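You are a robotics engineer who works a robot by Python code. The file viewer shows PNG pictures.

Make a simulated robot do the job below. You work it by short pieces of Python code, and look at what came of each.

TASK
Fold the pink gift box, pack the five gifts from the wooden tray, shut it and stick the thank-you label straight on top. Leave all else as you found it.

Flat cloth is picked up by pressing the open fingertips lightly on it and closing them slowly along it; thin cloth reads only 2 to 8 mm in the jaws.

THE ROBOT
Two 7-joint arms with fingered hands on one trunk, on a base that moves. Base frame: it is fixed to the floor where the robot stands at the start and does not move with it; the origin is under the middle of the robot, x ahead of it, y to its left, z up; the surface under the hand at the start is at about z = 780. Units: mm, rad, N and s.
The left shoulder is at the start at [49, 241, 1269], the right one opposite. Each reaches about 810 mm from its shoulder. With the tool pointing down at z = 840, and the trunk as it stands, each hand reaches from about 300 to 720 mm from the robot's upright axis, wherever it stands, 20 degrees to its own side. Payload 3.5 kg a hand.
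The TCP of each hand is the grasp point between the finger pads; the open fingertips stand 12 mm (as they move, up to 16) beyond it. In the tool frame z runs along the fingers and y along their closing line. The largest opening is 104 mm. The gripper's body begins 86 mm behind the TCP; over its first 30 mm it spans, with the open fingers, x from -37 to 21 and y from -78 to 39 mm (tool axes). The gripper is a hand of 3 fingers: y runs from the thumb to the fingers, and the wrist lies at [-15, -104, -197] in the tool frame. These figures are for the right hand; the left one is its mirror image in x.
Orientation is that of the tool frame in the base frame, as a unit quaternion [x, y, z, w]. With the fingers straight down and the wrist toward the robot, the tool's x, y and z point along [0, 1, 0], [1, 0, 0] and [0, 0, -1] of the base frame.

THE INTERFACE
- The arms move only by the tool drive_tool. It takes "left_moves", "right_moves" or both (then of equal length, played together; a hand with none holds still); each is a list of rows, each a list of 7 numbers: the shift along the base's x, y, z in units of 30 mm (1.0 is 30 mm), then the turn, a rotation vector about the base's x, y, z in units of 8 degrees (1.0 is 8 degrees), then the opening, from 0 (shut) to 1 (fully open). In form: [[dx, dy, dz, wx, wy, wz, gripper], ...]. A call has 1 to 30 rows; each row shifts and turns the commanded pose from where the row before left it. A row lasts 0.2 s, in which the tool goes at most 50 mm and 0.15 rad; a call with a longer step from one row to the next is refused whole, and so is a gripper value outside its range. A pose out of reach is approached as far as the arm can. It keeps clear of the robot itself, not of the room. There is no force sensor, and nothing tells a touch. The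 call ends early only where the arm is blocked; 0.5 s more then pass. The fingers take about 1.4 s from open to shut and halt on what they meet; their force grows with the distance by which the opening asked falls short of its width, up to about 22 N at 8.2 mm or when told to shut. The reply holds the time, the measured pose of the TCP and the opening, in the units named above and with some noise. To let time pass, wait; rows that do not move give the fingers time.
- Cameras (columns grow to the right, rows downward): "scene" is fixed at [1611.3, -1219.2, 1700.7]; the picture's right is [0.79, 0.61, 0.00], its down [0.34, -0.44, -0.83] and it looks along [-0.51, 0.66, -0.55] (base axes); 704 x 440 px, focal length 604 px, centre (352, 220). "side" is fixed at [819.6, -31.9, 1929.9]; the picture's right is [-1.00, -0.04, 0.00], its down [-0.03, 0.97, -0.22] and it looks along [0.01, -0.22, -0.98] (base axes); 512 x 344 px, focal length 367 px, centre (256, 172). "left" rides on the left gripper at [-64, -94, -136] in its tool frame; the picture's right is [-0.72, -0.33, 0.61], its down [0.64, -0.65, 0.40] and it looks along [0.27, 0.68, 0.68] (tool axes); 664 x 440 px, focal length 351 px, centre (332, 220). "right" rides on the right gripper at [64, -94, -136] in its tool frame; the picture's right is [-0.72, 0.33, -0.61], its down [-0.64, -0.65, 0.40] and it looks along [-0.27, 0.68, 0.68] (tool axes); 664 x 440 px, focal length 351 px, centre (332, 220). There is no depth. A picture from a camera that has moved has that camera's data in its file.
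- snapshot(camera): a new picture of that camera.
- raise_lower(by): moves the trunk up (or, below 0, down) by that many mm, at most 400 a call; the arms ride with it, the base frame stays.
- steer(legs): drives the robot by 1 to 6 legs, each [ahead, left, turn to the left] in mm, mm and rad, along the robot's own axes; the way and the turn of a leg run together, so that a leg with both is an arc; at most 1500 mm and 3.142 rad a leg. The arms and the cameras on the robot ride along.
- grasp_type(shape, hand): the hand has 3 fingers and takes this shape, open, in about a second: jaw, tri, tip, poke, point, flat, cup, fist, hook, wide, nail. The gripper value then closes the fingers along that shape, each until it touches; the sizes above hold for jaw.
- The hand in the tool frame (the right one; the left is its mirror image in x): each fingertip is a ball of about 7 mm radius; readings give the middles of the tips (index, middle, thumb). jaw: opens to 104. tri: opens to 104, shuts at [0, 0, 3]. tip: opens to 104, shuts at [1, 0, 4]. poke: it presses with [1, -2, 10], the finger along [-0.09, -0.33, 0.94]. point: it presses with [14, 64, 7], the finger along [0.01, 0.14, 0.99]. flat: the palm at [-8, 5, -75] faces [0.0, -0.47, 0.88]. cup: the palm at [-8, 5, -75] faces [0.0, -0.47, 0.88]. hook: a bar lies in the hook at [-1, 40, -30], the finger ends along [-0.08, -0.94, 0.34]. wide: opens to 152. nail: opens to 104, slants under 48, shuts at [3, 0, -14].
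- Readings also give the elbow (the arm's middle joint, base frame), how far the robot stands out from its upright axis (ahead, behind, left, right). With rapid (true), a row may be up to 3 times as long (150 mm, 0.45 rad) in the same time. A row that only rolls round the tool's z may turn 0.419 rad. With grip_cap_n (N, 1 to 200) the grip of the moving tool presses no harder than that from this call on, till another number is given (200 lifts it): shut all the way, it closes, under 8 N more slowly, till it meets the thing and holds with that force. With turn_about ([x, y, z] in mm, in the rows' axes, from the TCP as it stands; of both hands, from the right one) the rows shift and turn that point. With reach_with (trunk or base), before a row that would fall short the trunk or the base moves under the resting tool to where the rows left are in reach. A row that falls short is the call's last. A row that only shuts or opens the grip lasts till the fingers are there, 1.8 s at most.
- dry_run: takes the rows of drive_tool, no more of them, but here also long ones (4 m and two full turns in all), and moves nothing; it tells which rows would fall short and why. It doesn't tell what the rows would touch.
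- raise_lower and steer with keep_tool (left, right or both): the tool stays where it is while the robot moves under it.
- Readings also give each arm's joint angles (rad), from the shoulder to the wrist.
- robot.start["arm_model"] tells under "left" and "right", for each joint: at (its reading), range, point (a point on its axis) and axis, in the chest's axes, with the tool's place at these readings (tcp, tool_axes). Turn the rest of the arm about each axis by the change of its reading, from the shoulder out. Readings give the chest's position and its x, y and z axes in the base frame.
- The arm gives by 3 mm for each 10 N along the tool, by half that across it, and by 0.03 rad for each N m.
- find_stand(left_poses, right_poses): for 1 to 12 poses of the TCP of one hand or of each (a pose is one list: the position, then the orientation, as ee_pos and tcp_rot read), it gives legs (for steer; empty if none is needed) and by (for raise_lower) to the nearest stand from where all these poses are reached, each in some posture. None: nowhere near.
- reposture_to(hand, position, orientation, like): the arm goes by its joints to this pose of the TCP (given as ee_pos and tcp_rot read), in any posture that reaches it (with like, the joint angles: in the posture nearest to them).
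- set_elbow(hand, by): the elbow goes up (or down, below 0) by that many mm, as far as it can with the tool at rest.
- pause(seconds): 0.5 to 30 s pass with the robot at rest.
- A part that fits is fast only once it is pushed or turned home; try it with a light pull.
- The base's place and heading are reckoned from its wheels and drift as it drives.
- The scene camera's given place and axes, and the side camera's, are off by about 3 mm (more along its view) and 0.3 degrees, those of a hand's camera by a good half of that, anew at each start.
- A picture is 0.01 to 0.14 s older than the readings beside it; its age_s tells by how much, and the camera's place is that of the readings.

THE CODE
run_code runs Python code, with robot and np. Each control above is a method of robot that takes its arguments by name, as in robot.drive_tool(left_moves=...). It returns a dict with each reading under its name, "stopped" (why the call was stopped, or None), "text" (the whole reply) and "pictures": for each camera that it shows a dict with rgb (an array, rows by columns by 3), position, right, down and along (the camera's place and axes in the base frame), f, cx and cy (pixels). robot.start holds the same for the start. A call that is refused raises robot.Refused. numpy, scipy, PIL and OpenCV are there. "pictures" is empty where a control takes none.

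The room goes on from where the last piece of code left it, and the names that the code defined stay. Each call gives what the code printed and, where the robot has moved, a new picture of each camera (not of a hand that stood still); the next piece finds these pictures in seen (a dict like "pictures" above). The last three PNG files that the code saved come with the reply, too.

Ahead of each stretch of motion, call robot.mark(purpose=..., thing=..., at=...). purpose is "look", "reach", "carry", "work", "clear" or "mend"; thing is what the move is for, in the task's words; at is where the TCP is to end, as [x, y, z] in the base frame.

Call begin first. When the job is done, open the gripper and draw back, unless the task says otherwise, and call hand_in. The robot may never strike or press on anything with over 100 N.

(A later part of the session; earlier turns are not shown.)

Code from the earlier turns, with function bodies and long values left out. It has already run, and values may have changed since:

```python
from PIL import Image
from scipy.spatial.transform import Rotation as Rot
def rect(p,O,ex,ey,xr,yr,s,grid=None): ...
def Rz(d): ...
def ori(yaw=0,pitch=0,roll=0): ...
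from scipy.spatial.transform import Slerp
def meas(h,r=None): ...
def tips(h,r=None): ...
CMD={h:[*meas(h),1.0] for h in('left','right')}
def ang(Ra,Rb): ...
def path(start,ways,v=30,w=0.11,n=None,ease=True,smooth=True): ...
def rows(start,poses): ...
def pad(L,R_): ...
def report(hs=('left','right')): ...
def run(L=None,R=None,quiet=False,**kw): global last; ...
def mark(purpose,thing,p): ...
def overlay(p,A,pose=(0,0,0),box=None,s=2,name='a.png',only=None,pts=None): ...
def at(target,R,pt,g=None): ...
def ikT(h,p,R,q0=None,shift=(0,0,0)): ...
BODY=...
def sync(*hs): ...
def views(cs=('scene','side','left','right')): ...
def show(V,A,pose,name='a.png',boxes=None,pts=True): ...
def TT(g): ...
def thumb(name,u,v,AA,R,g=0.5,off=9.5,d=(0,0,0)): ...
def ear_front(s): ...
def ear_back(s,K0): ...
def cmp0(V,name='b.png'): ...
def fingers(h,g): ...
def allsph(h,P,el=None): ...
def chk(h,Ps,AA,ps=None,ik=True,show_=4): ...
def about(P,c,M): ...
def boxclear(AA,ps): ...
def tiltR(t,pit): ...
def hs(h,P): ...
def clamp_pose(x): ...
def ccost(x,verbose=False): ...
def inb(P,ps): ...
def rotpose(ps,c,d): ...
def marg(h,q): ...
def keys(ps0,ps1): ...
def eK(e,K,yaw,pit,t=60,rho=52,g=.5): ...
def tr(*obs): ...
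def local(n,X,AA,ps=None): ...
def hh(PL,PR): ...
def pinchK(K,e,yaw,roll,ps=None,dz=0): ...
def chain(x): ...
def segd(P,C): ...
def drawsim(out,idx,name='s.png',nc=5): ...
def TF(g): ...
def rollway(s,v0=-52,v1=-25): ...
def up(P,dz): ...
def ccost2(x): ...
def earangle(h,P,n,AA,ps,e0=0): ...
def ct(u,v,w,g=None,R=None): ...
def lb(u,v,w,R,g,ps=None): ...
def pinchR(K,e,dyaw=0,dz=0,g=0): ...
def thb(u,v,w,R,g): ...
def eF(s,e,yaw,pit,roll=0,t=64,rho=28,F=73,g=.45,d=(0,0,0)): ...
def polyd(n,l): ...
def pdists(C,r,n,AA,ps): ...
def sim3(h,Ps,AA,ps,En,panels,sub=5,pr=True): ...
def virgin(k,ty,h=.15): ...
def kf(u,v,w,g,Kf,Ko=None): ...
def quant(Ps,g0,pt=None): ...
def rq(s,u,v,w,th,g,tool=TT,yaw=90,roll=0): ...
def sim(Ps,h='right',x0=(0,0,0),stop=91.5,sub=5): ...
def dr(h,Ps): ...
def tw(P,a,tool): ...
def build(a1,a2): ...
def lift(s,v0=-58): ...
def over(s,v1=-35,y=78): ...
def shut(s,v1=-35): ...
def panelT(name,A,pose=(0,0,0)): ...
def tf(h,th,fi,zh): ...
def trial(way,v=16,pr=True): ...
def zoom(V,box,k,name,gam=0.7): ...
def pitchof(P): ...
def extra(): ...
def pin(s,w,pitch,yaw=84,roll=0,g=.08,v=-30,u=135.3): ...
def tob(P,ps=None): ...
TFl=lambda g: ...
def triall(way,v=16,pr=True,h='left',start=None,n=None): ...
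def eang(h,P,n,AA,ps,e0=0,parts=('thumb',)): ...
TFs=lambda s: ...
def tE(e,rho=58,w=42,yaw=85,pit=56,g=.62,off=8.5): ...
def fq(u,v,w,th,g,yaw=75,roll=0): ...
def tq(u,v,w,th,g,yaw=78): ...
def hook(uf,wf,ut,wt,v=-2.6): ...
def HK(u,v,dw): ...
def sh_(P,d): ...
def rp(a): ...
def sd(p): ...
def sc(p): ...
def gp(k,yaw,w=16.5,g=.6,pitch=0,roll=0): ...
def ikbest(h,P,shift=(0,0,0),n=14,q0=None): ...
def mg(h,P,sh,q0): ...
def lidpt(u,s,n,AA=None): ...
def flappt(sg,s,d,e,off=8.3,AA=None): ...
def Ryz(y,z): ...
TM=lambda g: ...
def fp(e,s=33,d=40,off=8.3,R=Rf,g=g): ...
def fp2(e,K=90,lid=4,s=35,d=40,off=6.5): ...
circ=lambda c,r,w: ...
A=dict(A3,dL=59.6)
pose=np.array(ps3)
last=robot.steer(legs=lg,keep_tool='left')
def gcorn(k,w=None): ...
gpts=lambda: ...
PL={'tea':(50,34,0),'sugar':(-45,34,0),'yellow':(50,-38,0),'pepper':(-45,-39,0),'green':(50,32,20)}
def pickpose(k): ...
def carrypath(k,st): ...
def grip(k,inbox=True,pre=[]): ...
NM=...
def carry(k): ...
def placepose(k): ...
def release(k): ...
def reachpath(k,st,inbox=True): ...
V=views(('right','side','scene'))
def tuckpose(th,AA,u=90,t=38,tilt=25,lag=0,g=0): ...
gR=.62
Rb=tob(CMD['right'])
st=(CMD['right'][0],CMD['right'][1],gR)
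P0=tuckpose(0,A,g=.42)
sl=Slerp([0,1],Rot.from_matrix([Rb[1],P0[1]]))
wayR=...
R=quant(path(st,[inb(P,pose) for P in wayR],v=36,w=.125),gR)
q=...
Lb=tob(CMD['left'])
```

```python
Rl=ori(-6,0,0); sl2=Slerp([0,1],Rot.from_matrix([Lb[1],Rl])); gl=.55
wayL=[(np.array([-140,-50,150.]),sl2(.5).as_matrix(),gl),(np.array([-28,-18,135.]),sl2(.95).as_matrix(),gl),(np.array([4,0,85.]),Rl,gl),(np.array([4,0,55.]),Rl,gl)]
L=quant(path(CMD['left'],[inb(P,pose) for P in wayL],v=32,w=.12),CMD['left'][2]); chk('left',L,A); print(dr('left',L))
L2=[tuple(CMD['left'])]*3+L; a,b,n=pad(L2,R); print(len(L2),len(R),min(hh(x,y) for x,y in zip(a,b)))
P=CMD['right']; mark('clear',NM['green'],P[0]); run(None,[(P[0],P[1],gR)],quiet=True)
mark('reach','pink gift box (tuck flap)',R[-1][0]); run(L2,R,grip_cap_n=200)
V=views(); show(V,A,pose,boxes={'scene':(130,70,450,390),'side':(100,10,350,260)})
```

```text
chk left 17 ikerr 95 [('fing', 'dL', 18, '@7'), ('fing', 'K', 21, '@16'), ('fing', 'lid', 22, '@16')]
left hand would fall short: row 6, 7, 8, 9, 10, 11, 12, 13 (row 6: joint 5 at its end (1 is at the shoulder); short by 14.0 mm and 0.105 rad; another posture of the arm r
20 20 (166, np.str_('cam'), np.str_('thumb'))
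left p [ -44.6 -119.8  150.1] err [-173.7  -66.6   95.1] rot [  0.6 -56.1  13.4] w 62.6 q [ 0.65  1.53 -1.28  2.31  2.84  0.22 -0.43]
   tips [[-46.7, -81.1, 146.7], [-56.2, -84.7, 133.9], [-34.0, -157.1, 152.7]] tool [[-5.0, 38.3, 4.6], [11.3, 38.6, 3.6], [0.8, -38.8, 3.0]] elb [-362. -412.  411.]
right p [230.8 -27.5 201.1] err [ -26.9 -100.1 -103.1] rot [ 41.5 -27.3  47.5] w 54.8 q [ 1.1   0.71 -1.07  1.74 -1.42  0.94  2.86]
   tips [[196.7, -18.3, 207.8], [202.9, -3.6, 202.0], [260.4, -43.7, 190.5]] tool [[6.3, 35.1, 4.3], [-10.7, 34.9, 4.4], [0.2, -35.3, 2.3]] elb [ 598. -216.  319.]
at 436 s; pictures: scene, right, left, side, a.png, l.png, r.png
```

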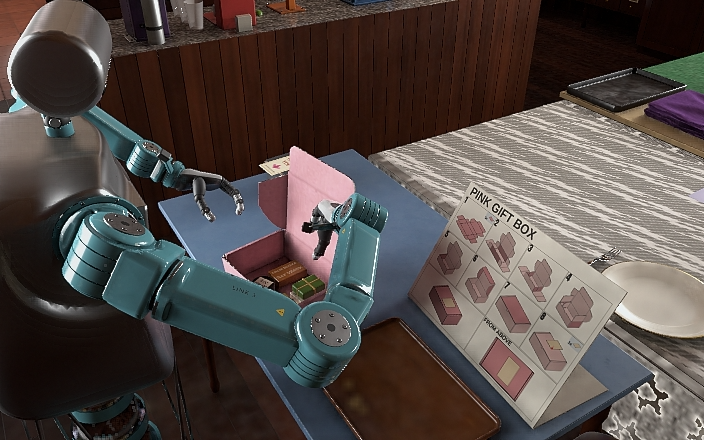

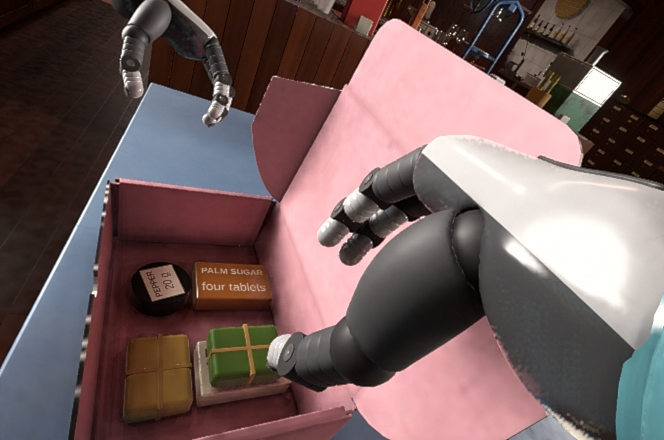

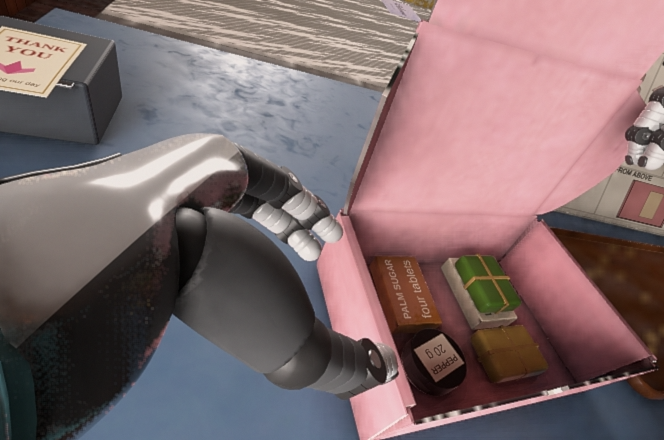

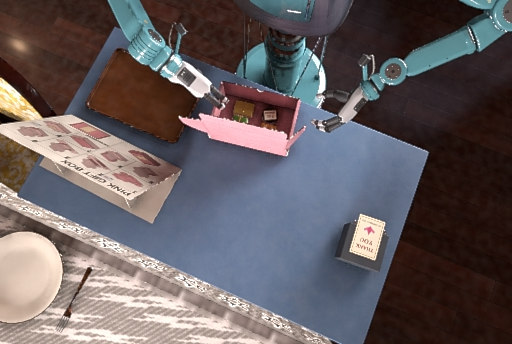

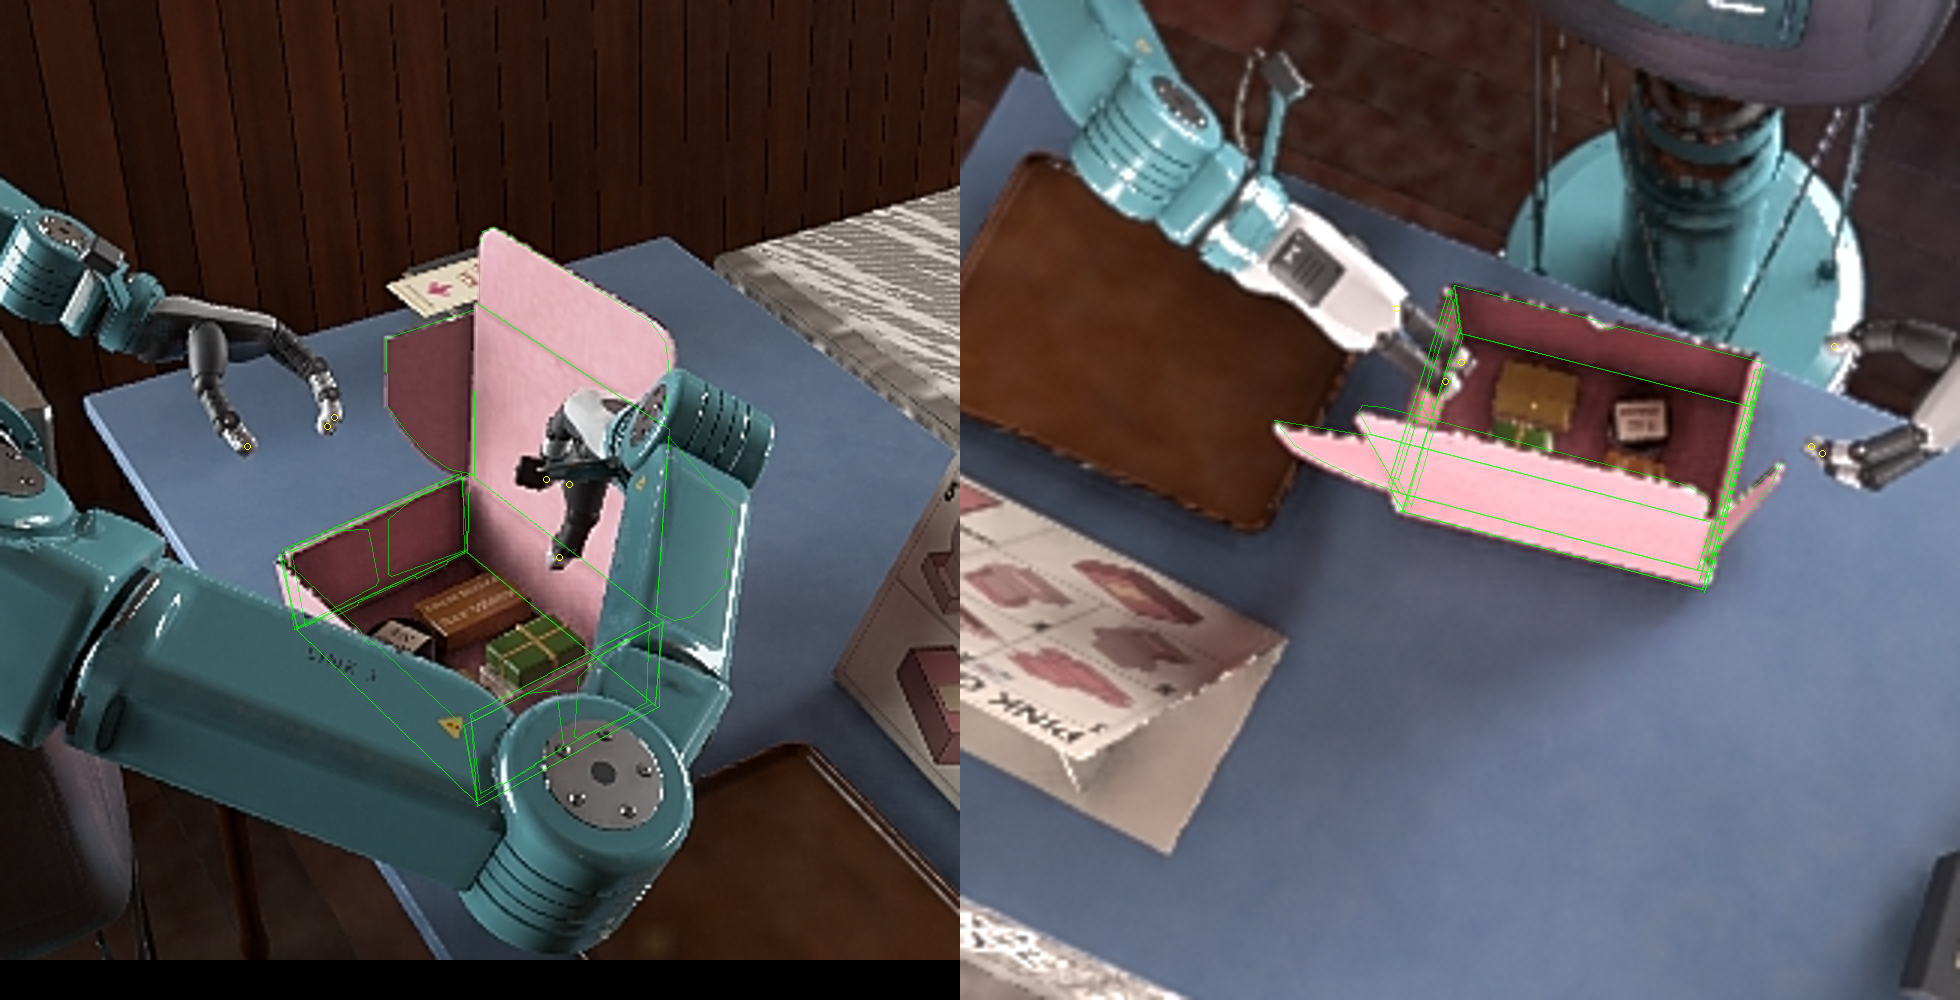

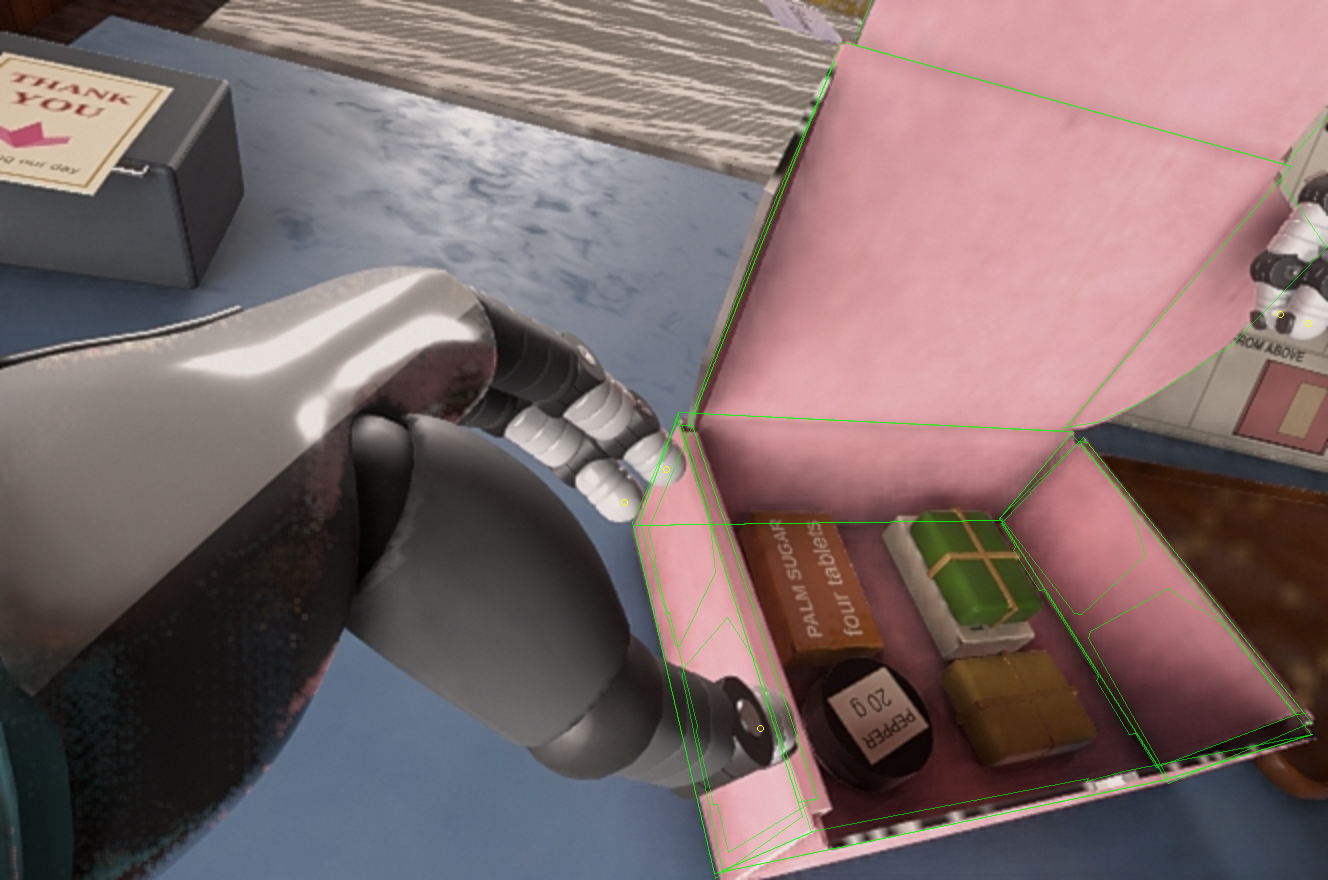

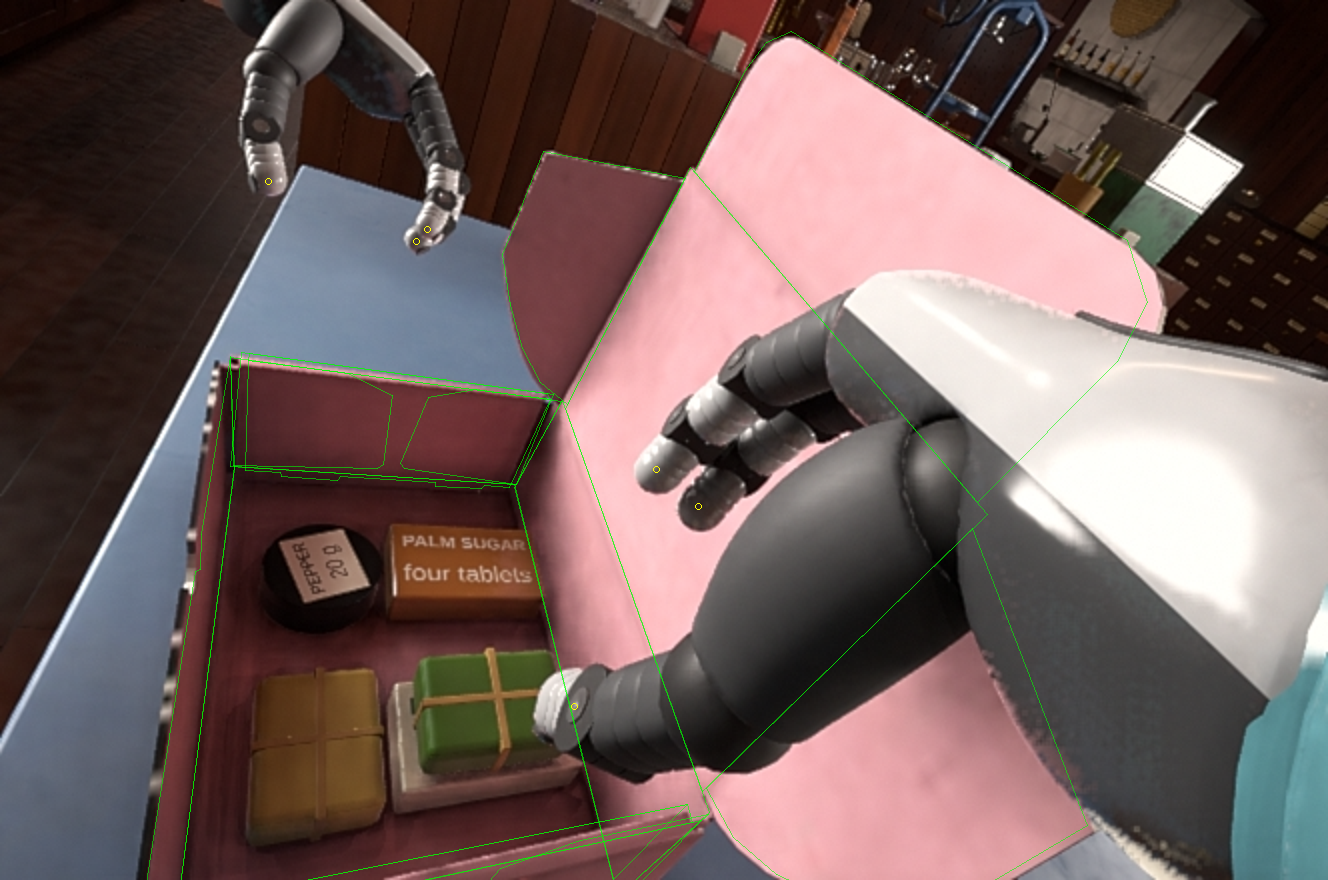

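```python
print(last['text'][:400])
CMD['left'][2]=.6; CMD['right'][2]=.52; sync()
def run(L=None,R=None,quiet=False,gate=True,**kw):
    global last
    L,R,n=pad(L,R)
    for i in range(0,n,30):
        a={}
        if L:a['left_moves']=rows(CMD['left'],L[i:i+30])
        if R:a['right_moves']=rows(CMD['right'],R[i:i+30])
        if gate:
            t=robot.dry_run(**a)['text']
            if 'fall short' in t: print('NOT RUN:',t[:500]); return False
        last=robot.drive_tool(**a,**kw)
        bad=last['stopped'] or any(np.linalg.norm(meas(h)[0]-X[i:i+30][-1][0])>20 for h,X in(('left',L),('right',R)) if X)
        if bad:
            print('STOPPED',last['stopped']); print(last['text'][:600])
            for h,X in(('left',L),('right',R)):
                if X: CMD[h]=[*meas(h),X[min(i+29,n-1)][2]]
            report(); return False
        for h,X in(('left',L),('right',R)):
            if X: CMD[h]=list(X[i:i+30][-1])
    if not quiet: report([h for h,X in(('left',L),('right',R)) if X])
    return True
Lb=tob(CMD['left']); print(Lb[0].round(),Lb[1].round(2))
for yaw,u0,v0 in[(-6,4,0),(-30,4,0),(-50,-30,-20),(-70,-45,-27),(-90,-45,-22)]:
  for f in(.5,.8):
    Rl=ori(yaw,0,0); sl2=Slerp([0,1],Rot.from_matrix([Lb[1],Rl]))
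    wayL=[(np.array([-120,-50,145.]),sl2(f).as_matrix(),gl),(np.array([u0-15,v0-10,125.]),sl2(.97).as_matrix(),gl),(np.array([u0,v0,75.]),Rl,gl),(np.array([u0,v0,12.]),Rl,gl)]
    print(yaw,f); L=triall(wayL,v=30)
```

```text
clock: 435.5
left_ee_pos: [664.7, -451.6, 930.6]
left_tcp_rot: [0.039, 0.882, -0.093, 0.46]
left_width: 62.6
left_shape: jaw
left_fingertips: [[-5.0, 38.3, 4.6], [11.3, 38.6, 3.6], [0.8, -38.8, 3.0]]
left_joint angles: [0.646, 1.531, -1.281, 2.306, 2.836, 0.223, -0.431]
left_elbow: [261.0, -603.9, 1191.1]
left hand out of reach, approached as far as the arm can: row 9 (row 9: joint 5 at its end (1
[-177.  -41.  150.] [[-0.55 -0.08  0.83]
 [-0.15  0.99 -0.  ]
 [-0.82 -0.13 -0.56]]
-6 0.5
13 [(4, -2.5, 2.8, -0.4), (24, -2.5, 2.8, -0.5), (47, -2.5, 2.8, -0.7), (164, -2.0, 2.8, -1.1), (0, -0.6, 2.8, -2.5)] (0, -0.6, 2.8, -2.5)
    left hand would fall short: row 1, 2, 3, 4, 5, 7, 8, 9 (row 1: joint 5 at its end (1 is at the shoulder); short by 8.0 mm and 0.105 rad; another posture of the arm reache
-6 0.8
16 [(4, -2.5, 2.8, -0.4), (26, -2.5, 2.8, -0.6), (42, -2.5, 2.8, -0.8), (65, -2.5, 2.8, -0.5), (0, -0.6, 2.8, -2.6), (0, -0.6, 2.8, -2.5)] (0, -0.6, 2.8, -2.5)
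    left hand would fall short: row 1, 2, 3, 4, 5, 6, 7, 8, 11 (row 1: joint 5 at its end (1 is at the shoulder); short by 1.0 mm and 0.105 rad; another posture of the arm re
-30 0.5
15 [(1, -2.5, 2.8, -0.4), (16, -2.5, 2.8, -0.6), (28, -2.5, 2.8, -0.7), (43, -2.5, 2.8, -0.8), (41, -2.5, 2.8, -0.7)] (35, -2.5, 2.8, -0.7)
    left hand would fall short: row 2, 3, 4, 5, 6, 7, 8, 9, 10, 11 (row 2: joint 3, 5 at its end (1 is at the shoulder); short by 8.0 mm and 0.105 rad; another posture of the
-30 0.8
17 [(2, -2.5, 2.8, -0.5), (20, -2.5, 2.8, -0.7), (32, -2.5, 2.8, -0.9), (41, -2.5, 2.8, -1.0), (46, -2.5, 2.8, -0.8), (38, -2.5, 2.8, -0.7)] (35, -2.5, 2.8, -0.7)
    left hand would fall short: row 1, 2, 3, 5, 6, 7, 8, 9, 13 (row 1: joint 5 at its end (1 is at the shoulder); short by 1.0 mm and 0.087 rad; another posture of the arm re
-50 0.5
17 [(0, -2.4, 2.8, -0.5), (9, -2.5, 2.8, -0.6), (19, -2.5, 2.8, -0.8), (26, -2.5, 2.8, -0.9), (30, -2.5, 2.8, -1.0), (20, -2.5, 2.8, -1.0)] (17, -2.5, 2.8, -1.0)
    left hand would fall short: row 3, 4, 5, 6, 7, 8, 9, 11, 13 (row 3: joint 3, 5 at its end (1 is at the shoulder); short by 4.0 mm and 0.052 rad; another posture of the ar
-50 0.8
17 [(0, -2.5, 2.8, -0.5), (13, -2.5, 2.8, -0.7), (25, -2.5, 2.8, -0.9), (34, -2.5, 2.8, -1.1), (30, -2.5, 2.8, -1.0), (20, -2.5, 2.8, -1.0)] (17, -2.5, 2.8, -1.0)
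    left hand would fall short: row 2, 3, 4, 5, 6, 7, 8, 9, 10 (row 2: joint 3, 5 at its end (1 is at the shoulder); short by 1.0 mm and 0.087 rad; another posture of the arm
-70 0.5
19 [(0, -2.2, 2.8, -0.5), (2, -2.5, 2.8, -0.6), (9, -2.5, 2.8, -0.8), (16, -2.5, 2.8, -1.0), (21, -2.5, 2.8, -1.1), (17, -2.5, 2.8, -1.2), (6, -2.5, 2.8, -1.2)] (6, -2.5, 2.8, -1.2)
    left hand would fall short: row 4, 6, 8, 10, 12, 14 (row 4: joint 3, 5 at its end (1 is at the shoulder); short by 3.0 mm and 0.052 rad; another posture of the arm reache
-70 0.8
19 [(0, -2.2, 2.8, -0.5), (6, -2.5, 2.8, -0.7), (14, -2.5, 2.8, -0.9), (23, -2.5, 2.8, -1.1), (29, -2.5, 2.8, -1.2), (17, -2.5, 2.8, -1.2), (6, -2.5, 2.8, -1.2)] (6, -2.5, 2.8, -1.2)
    left hand would fall short: row 3, 6, 10, 12 (row 3: joint 3, 5 at its end (1 is at the shoulder); short by 2.0 mm and 0.105 rad; another posture of the arm reaches the l
-90 0.5
21 [(0, -2.0, 2.8, -0.5), (0, -2.5, 2.5, -0.3), (0, -2.5, 2.5, -0.5), (0, -1.3, 1.5, 0.1), (0, -1.1, 1.5, -0.1), (0, -1.1, 1.4, -0.3), (0, -1.2, 1.3, -0.5)] (0, -1.1, 1.3, -0.6)
    left hand would fall short: row 10 (row 10: joint 3, 5 at its end (1 is at the shoulder); short by 3.0 mm and 0.052 rad; another posture of the arm reaches the last pose;
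-90 0.8
21 [(0, -1.9, 2.8, -0.5), (0, -1.8, 1.6, 0.5), (0, -1.0, 1.8, 0.0), (0, -0.8, 1.7, -0.1), (0, -0.7, 1.5, -0.2), (0, -1.0, 1.4, -0.3), (0, -1.1, 1.3, -0.5)] (0, -1.1, 1.3, -0.6)
    every row is in reach
at 436 s; pictures: scene, side
```

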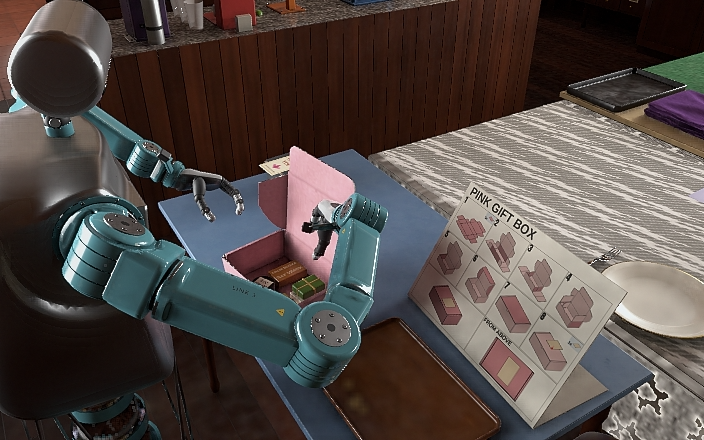

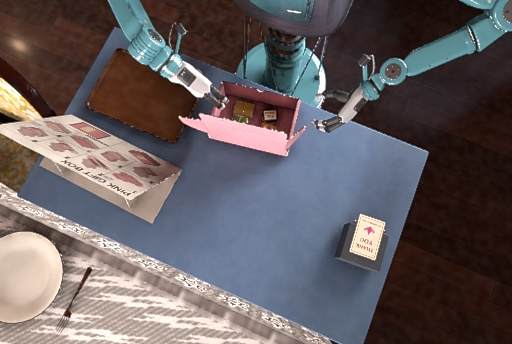

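```python
ex,ey=Rz(pose[2])[:,0],Rz(pose[2])[:,1]; O=np.array([pose[0],pose[1],23.])
a=rect(V['right'],O,ex,ey,(-130,130),(-90,90),3.5,grid=20); b=rect(V['left'],O,ex,ey,(-130,130),(-90,90),3.5,grid=20)
im=Image.new('RGB',(a.width*2,a.height)); im.paste(a,(0,0)); im.paste(b,(a.width,0)); im.save('a.png')
gl=.685
for roll in(8,12):
    Rl=ori(-90,0,roll); sl2=Slerp([0,1],Rot.from_matrix([Lb[1],Rl])); u0,v0=-47,-18
    wayL=[(np.array([-125,-50,145.]),sl2(.8).as_matrix(),gl),(np.array([u0-12,v0-10,125.]),sl2(.98).as_matrix(),gl),(np.array([u0,v0,75.]),Rl,gl),(np.array([u0,v0,12.]),Rl,gl)]
    L=triall(wayL,v=30); chk('left',L,A); chk('left',L[-2:],dict(A,tuck=115))
```

```text
22 [(0, -1.9, 2.8, -0.5), (0, -2.5, 2.8, -0.7), (0, -1.3, 1.6, 0.2), (0, -1.0, 1.6, -0.0), (0, -0.9, 1.5, -0.2), (0, -1.0, 1.3, -0.3), (0, -1.1, 1.2, -0.4), (0, -1.1, 1.1, -0.6)] (0, -1.1, 1.1, -0.6)
    left hand would fall short: row 5, 7, 9 (row 5: joint 3, 5 at its end (1 is at the shoulder); short by 2.0 mm and 0.052 rad; another posture of the arm reaches the last p
 chk left 22 ikerr 0 [('fing', 'base', -2, '@21'), ('thumb', 'base', -1, '@21'), ('fing', 'dL', 11, '@6'), ('thumb', 'IL', 20, '@19'), ('wrist', 'dL', 20, '@21'), ('thumb', 'rL', 25, '@20')]
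 chk left 2 ikerr 4 [('fing', 'base', -2, '@1'), ('thumb', 'base', -1, '@1'), ('wrist', 'dL', 20, '@1'), ('thumb', 'IL', 22, '@0'), ('thenar', 'IL', 25, '@1'), ('thenar', 'rL', 25, '@1')]
22 [(0, -1.9, 2.8, -0.5), (0, -2.5, 2.8, -0.7), (0, -1.6, 1.5, 0.3), (0, -1.1, 1.5, 0.1), (0, -1.0, 1.4, -0.1), (0, -1.0, 1.2, -0.2), (0, -1.1, 1.1, -0.4), (0, -1.1, 1.0, -0.6)] (0, -1.1, 1.0, -0.6)
    left hand would fall short: row 5, 7, 9, 11 (row 5: joint 3, 5 at its end (1 is at the shoulder); short by 2.0 mm and 0.052 rad; another posture of the arm reaches the la
 chk left 22 ikerr 0 [('fing', 'base', -3, '@21'), ('thumb', 'base', -1, '@21'), ('fing', 'dL', 12, '@6'), ('thumb', 'rL', 20, '@19'), ('thumb', 'IL', 22, '@20'), ('thenar', 'IL', 25, '@21')]
 chk left 2 ikerr 5 [('fing', 'base', -3, '@1'), ('thumb', 'base', -1, '@1'), ('thumb', 'IL', 22, '@0'), ('thenar', 'IL', 25, '@1'), ('thenar', 'rL', 25, '@1'), ('thumb', 'rL', 30, '@0')]
at 436 s; pictures: scene, side, a.png
```

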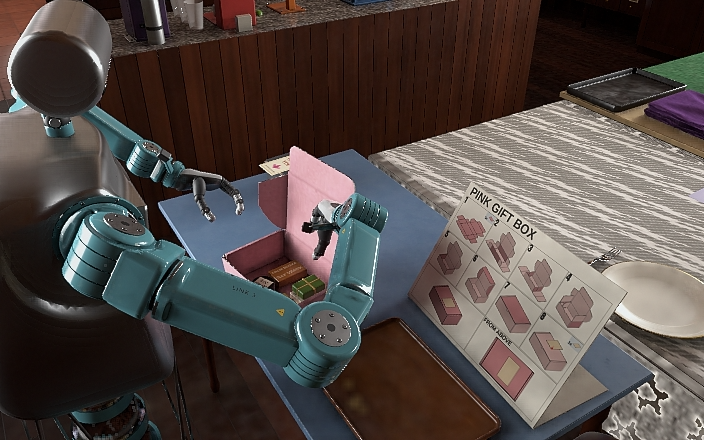

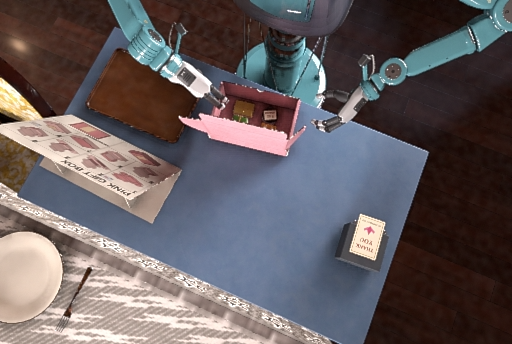

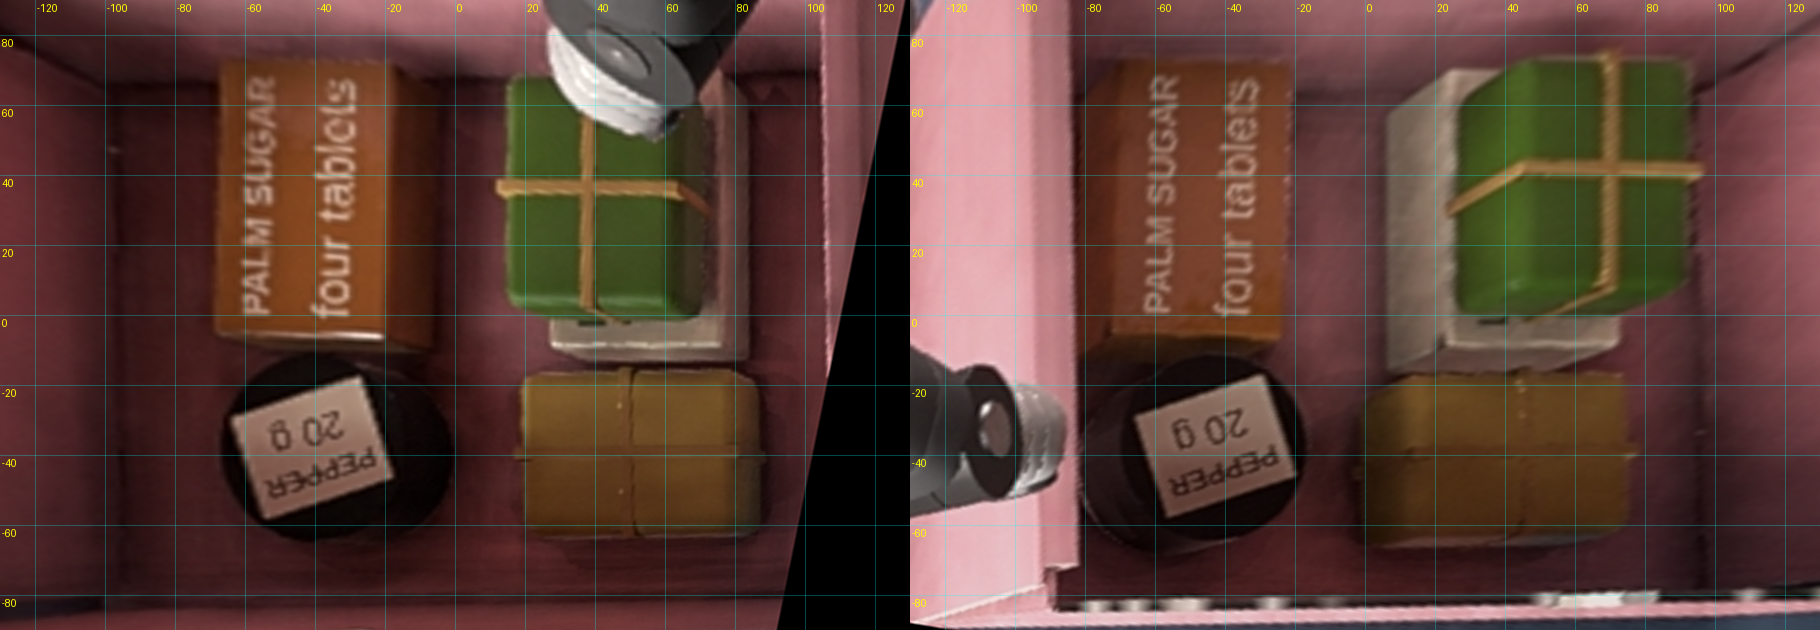

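```python
Rl=ori(-90,0,8); u0,v0=-47,-13; best=None
for y1,p1 in[(-40,(-170,-55,150)),(-55,(-160,-55,150)),(-30,(-175,-55,150))]:
  for Rm in[ori(-90,20,10),ori(-95,10,5)]:
    R1=Slerp([0,1],Rot.from_matrix([Lb[1],Rm]))(.5).as_matrix()
    for nm,R1 in[('slerp',R1),('pitch',ori(y1-10,15,-20))]:
        wayL=[(np.array(p1,float),R1,gl),(np.array([-100,-40,140.]),Rm,gl),(np.array([u0-5,v0-6,110.]),Rl,gl),(np.array([u0,v0,60.]),Rl,gl),(np.array([u0,v0,25.]),Rl,gl)]
        L=triall(wayL,v=30,pr=False); t=dr('left',L[:30]); print(y1,nm,len(L),t[:80])
        if 'every' in t and (best is None or len(L)<len(best)): best=L
chk('left',best,A)
```

```text
-40 slerp 23 every row is in reach
-40 pitch 24 every row is in reach
-40 slerp 23 every row is in reach
-40 pitch 23 every row is in reach
-55 slerp 23 every row is in reach
-55 pitch 24 every row is in reach
-55 slerp 23 every row is in reach
-55 pitch 23 every row is in reach
-30 slerp 23 every row is in reach
-30 pitch 24 left hand would fall short: row 5, 7, 9 (row 5: joint 3, 5 at its end (1 is at t
-30 slerp 23 every row is in reach
-30 pitch 23 left hand would fall short: row 4, 6, 8, 10 (row 4: joint 3, 5 at its end (1 is 
 chk left 23 ikerr 0 [('fing', 'base', 11, '@22'), ('thumb', 'base', 12, '@22'), ('wrist', 'dL', 16, '@22'), ('thumb', 'IL', 21, '@20'), ('thumb', 'rL', 22, '@21'), ('fore', 'dL', 24, '@22')]
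at 436 s; pictures: scene, side
```

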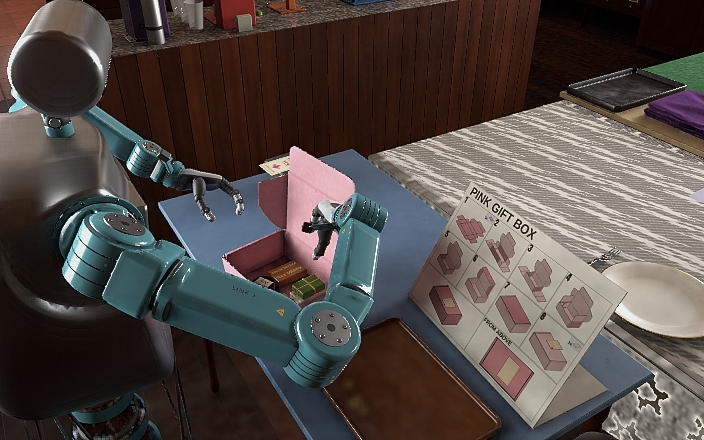

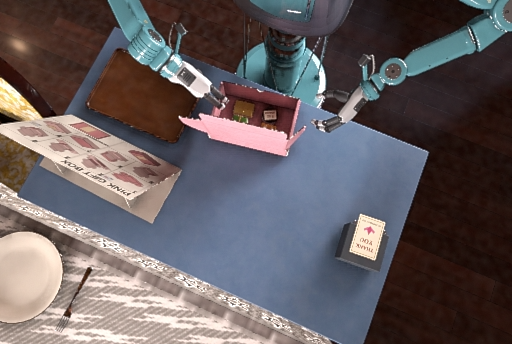

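```python
Rl=ori(-90,0,9)
wayL=[(np.array([-160,-55,150.]),ori(-65,15,-20),gl),(np.array([-100,-40,140.]),ori(-95,10,5),gl),(np.array([u0-5,v0-6,110.]),Rl,gl),(np.array([u0,v0,60.]),Rl,gl),(np.array([u0,v0,27.]),Rl,gl)]
L=triall(wayL,v=30); chk('left',L,A)
Rb=tob(CMD['right']); sl=Slerp([0,1],Rot.from_matrix([Rb[1],P0[1]]))
wayR=[(np.array([165,60,295.]),sl(.8).as_matrix(),.42),(P0[0]-P0[1][:,2]*62,P0[1],.42)]
R=triall(wayR,v=22,h='right',n=16); chk('right',R,A)
a,b,n=pad(L,R); print(min(hh(x,y) for x,y in zip(a,b)))
mark('reach','pink gift box (floor and tuck flap)',R[-1][0])
if run(L,R):
    V=views(); show(V,A,pose,boxes={'scene':(130,70,450,390),'side':(100,10,350,260)})
```

```text
23 [(0, -1.7, 2.7, -0.4), (0, -0.4, 2.0, 0.1), (0, -0.0, 1.7, -0.1), (0, -0.0, 1.7, -0.3), (0, -0.2, 1.7, -0.6), (0, -0.5, 1.6, -0.7), (0, -0.9, 1.4, -0.6), (0, -1.1, 1.1, -0.5)] (0, -1.1, 1.1, -0.6)
    every row is in reach
 chk left 23 ikerr 0 [('fing', 'base', 13, '@22'), ('thumb', 'base', 14, '@22'), ('wrist', 'dL', 20, '@22'), ('fing', 'dL', 21, '@7'), ('thumb', 'rL', 21, '@20'), ('thumb', 'IL', 21, '@21')]
16 [(0, -1.6, -1.0, 2.7), (0, -2.1, -0.3, 2.4), (0, -2.2, -0.1, 2.4), (0, -2.3, 0.1, 2.5), (0, -2.3, 0.3, 2.5), (0, -2.3, 0.6, 2.5)] (0, -2.3, 0.6, 2.5)
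    every row is in reach
 chk right 16 ikerr 0 [('fing', 'tuck', 27, '@3')]
(212, np.str_('palm'), np.str_('thumb'))
left p [ 80.9 -72.   28.3] err [0.5 1.4 1.3] rot [ 0.1 -0.1 -0.4] w 70.3 q [ 1.35  0.73 -1.88  1.85  1.14 -0.48 -0.24]
   tips [[123.1, -71.7, 23.3], [121.1, -54.7, 26.3], [37.9, -77.3, 24.5]] tool [[-6.2, 41.8, 4.2], [11.2, 42.2, 3.9], [0.1, -43.3, 3.8]] elb [-245. -212.  352.]
right p [257.8  70.1 303.2] err [ 0.1 -2.5 -1. ] rot [-0.3 -0.6  0.2] w 44.5 q [ 1.93  0.82 -2.11  1.66 -0.05  0.25  3.03]
   tips [[248.0, 98.3, 304.8], [254.7, 97.8, 289.7], [259.9, 39.9, 304.4]] tool [[6.0, 29.1, 3.3], [-10.5, 28.9, 3.9], [-0.2, -30.2, 2.6]] elb [ 619. -206.  479.]
at 441 s; pictures: scene, right, left, side, a.png, l.png, r.png
```

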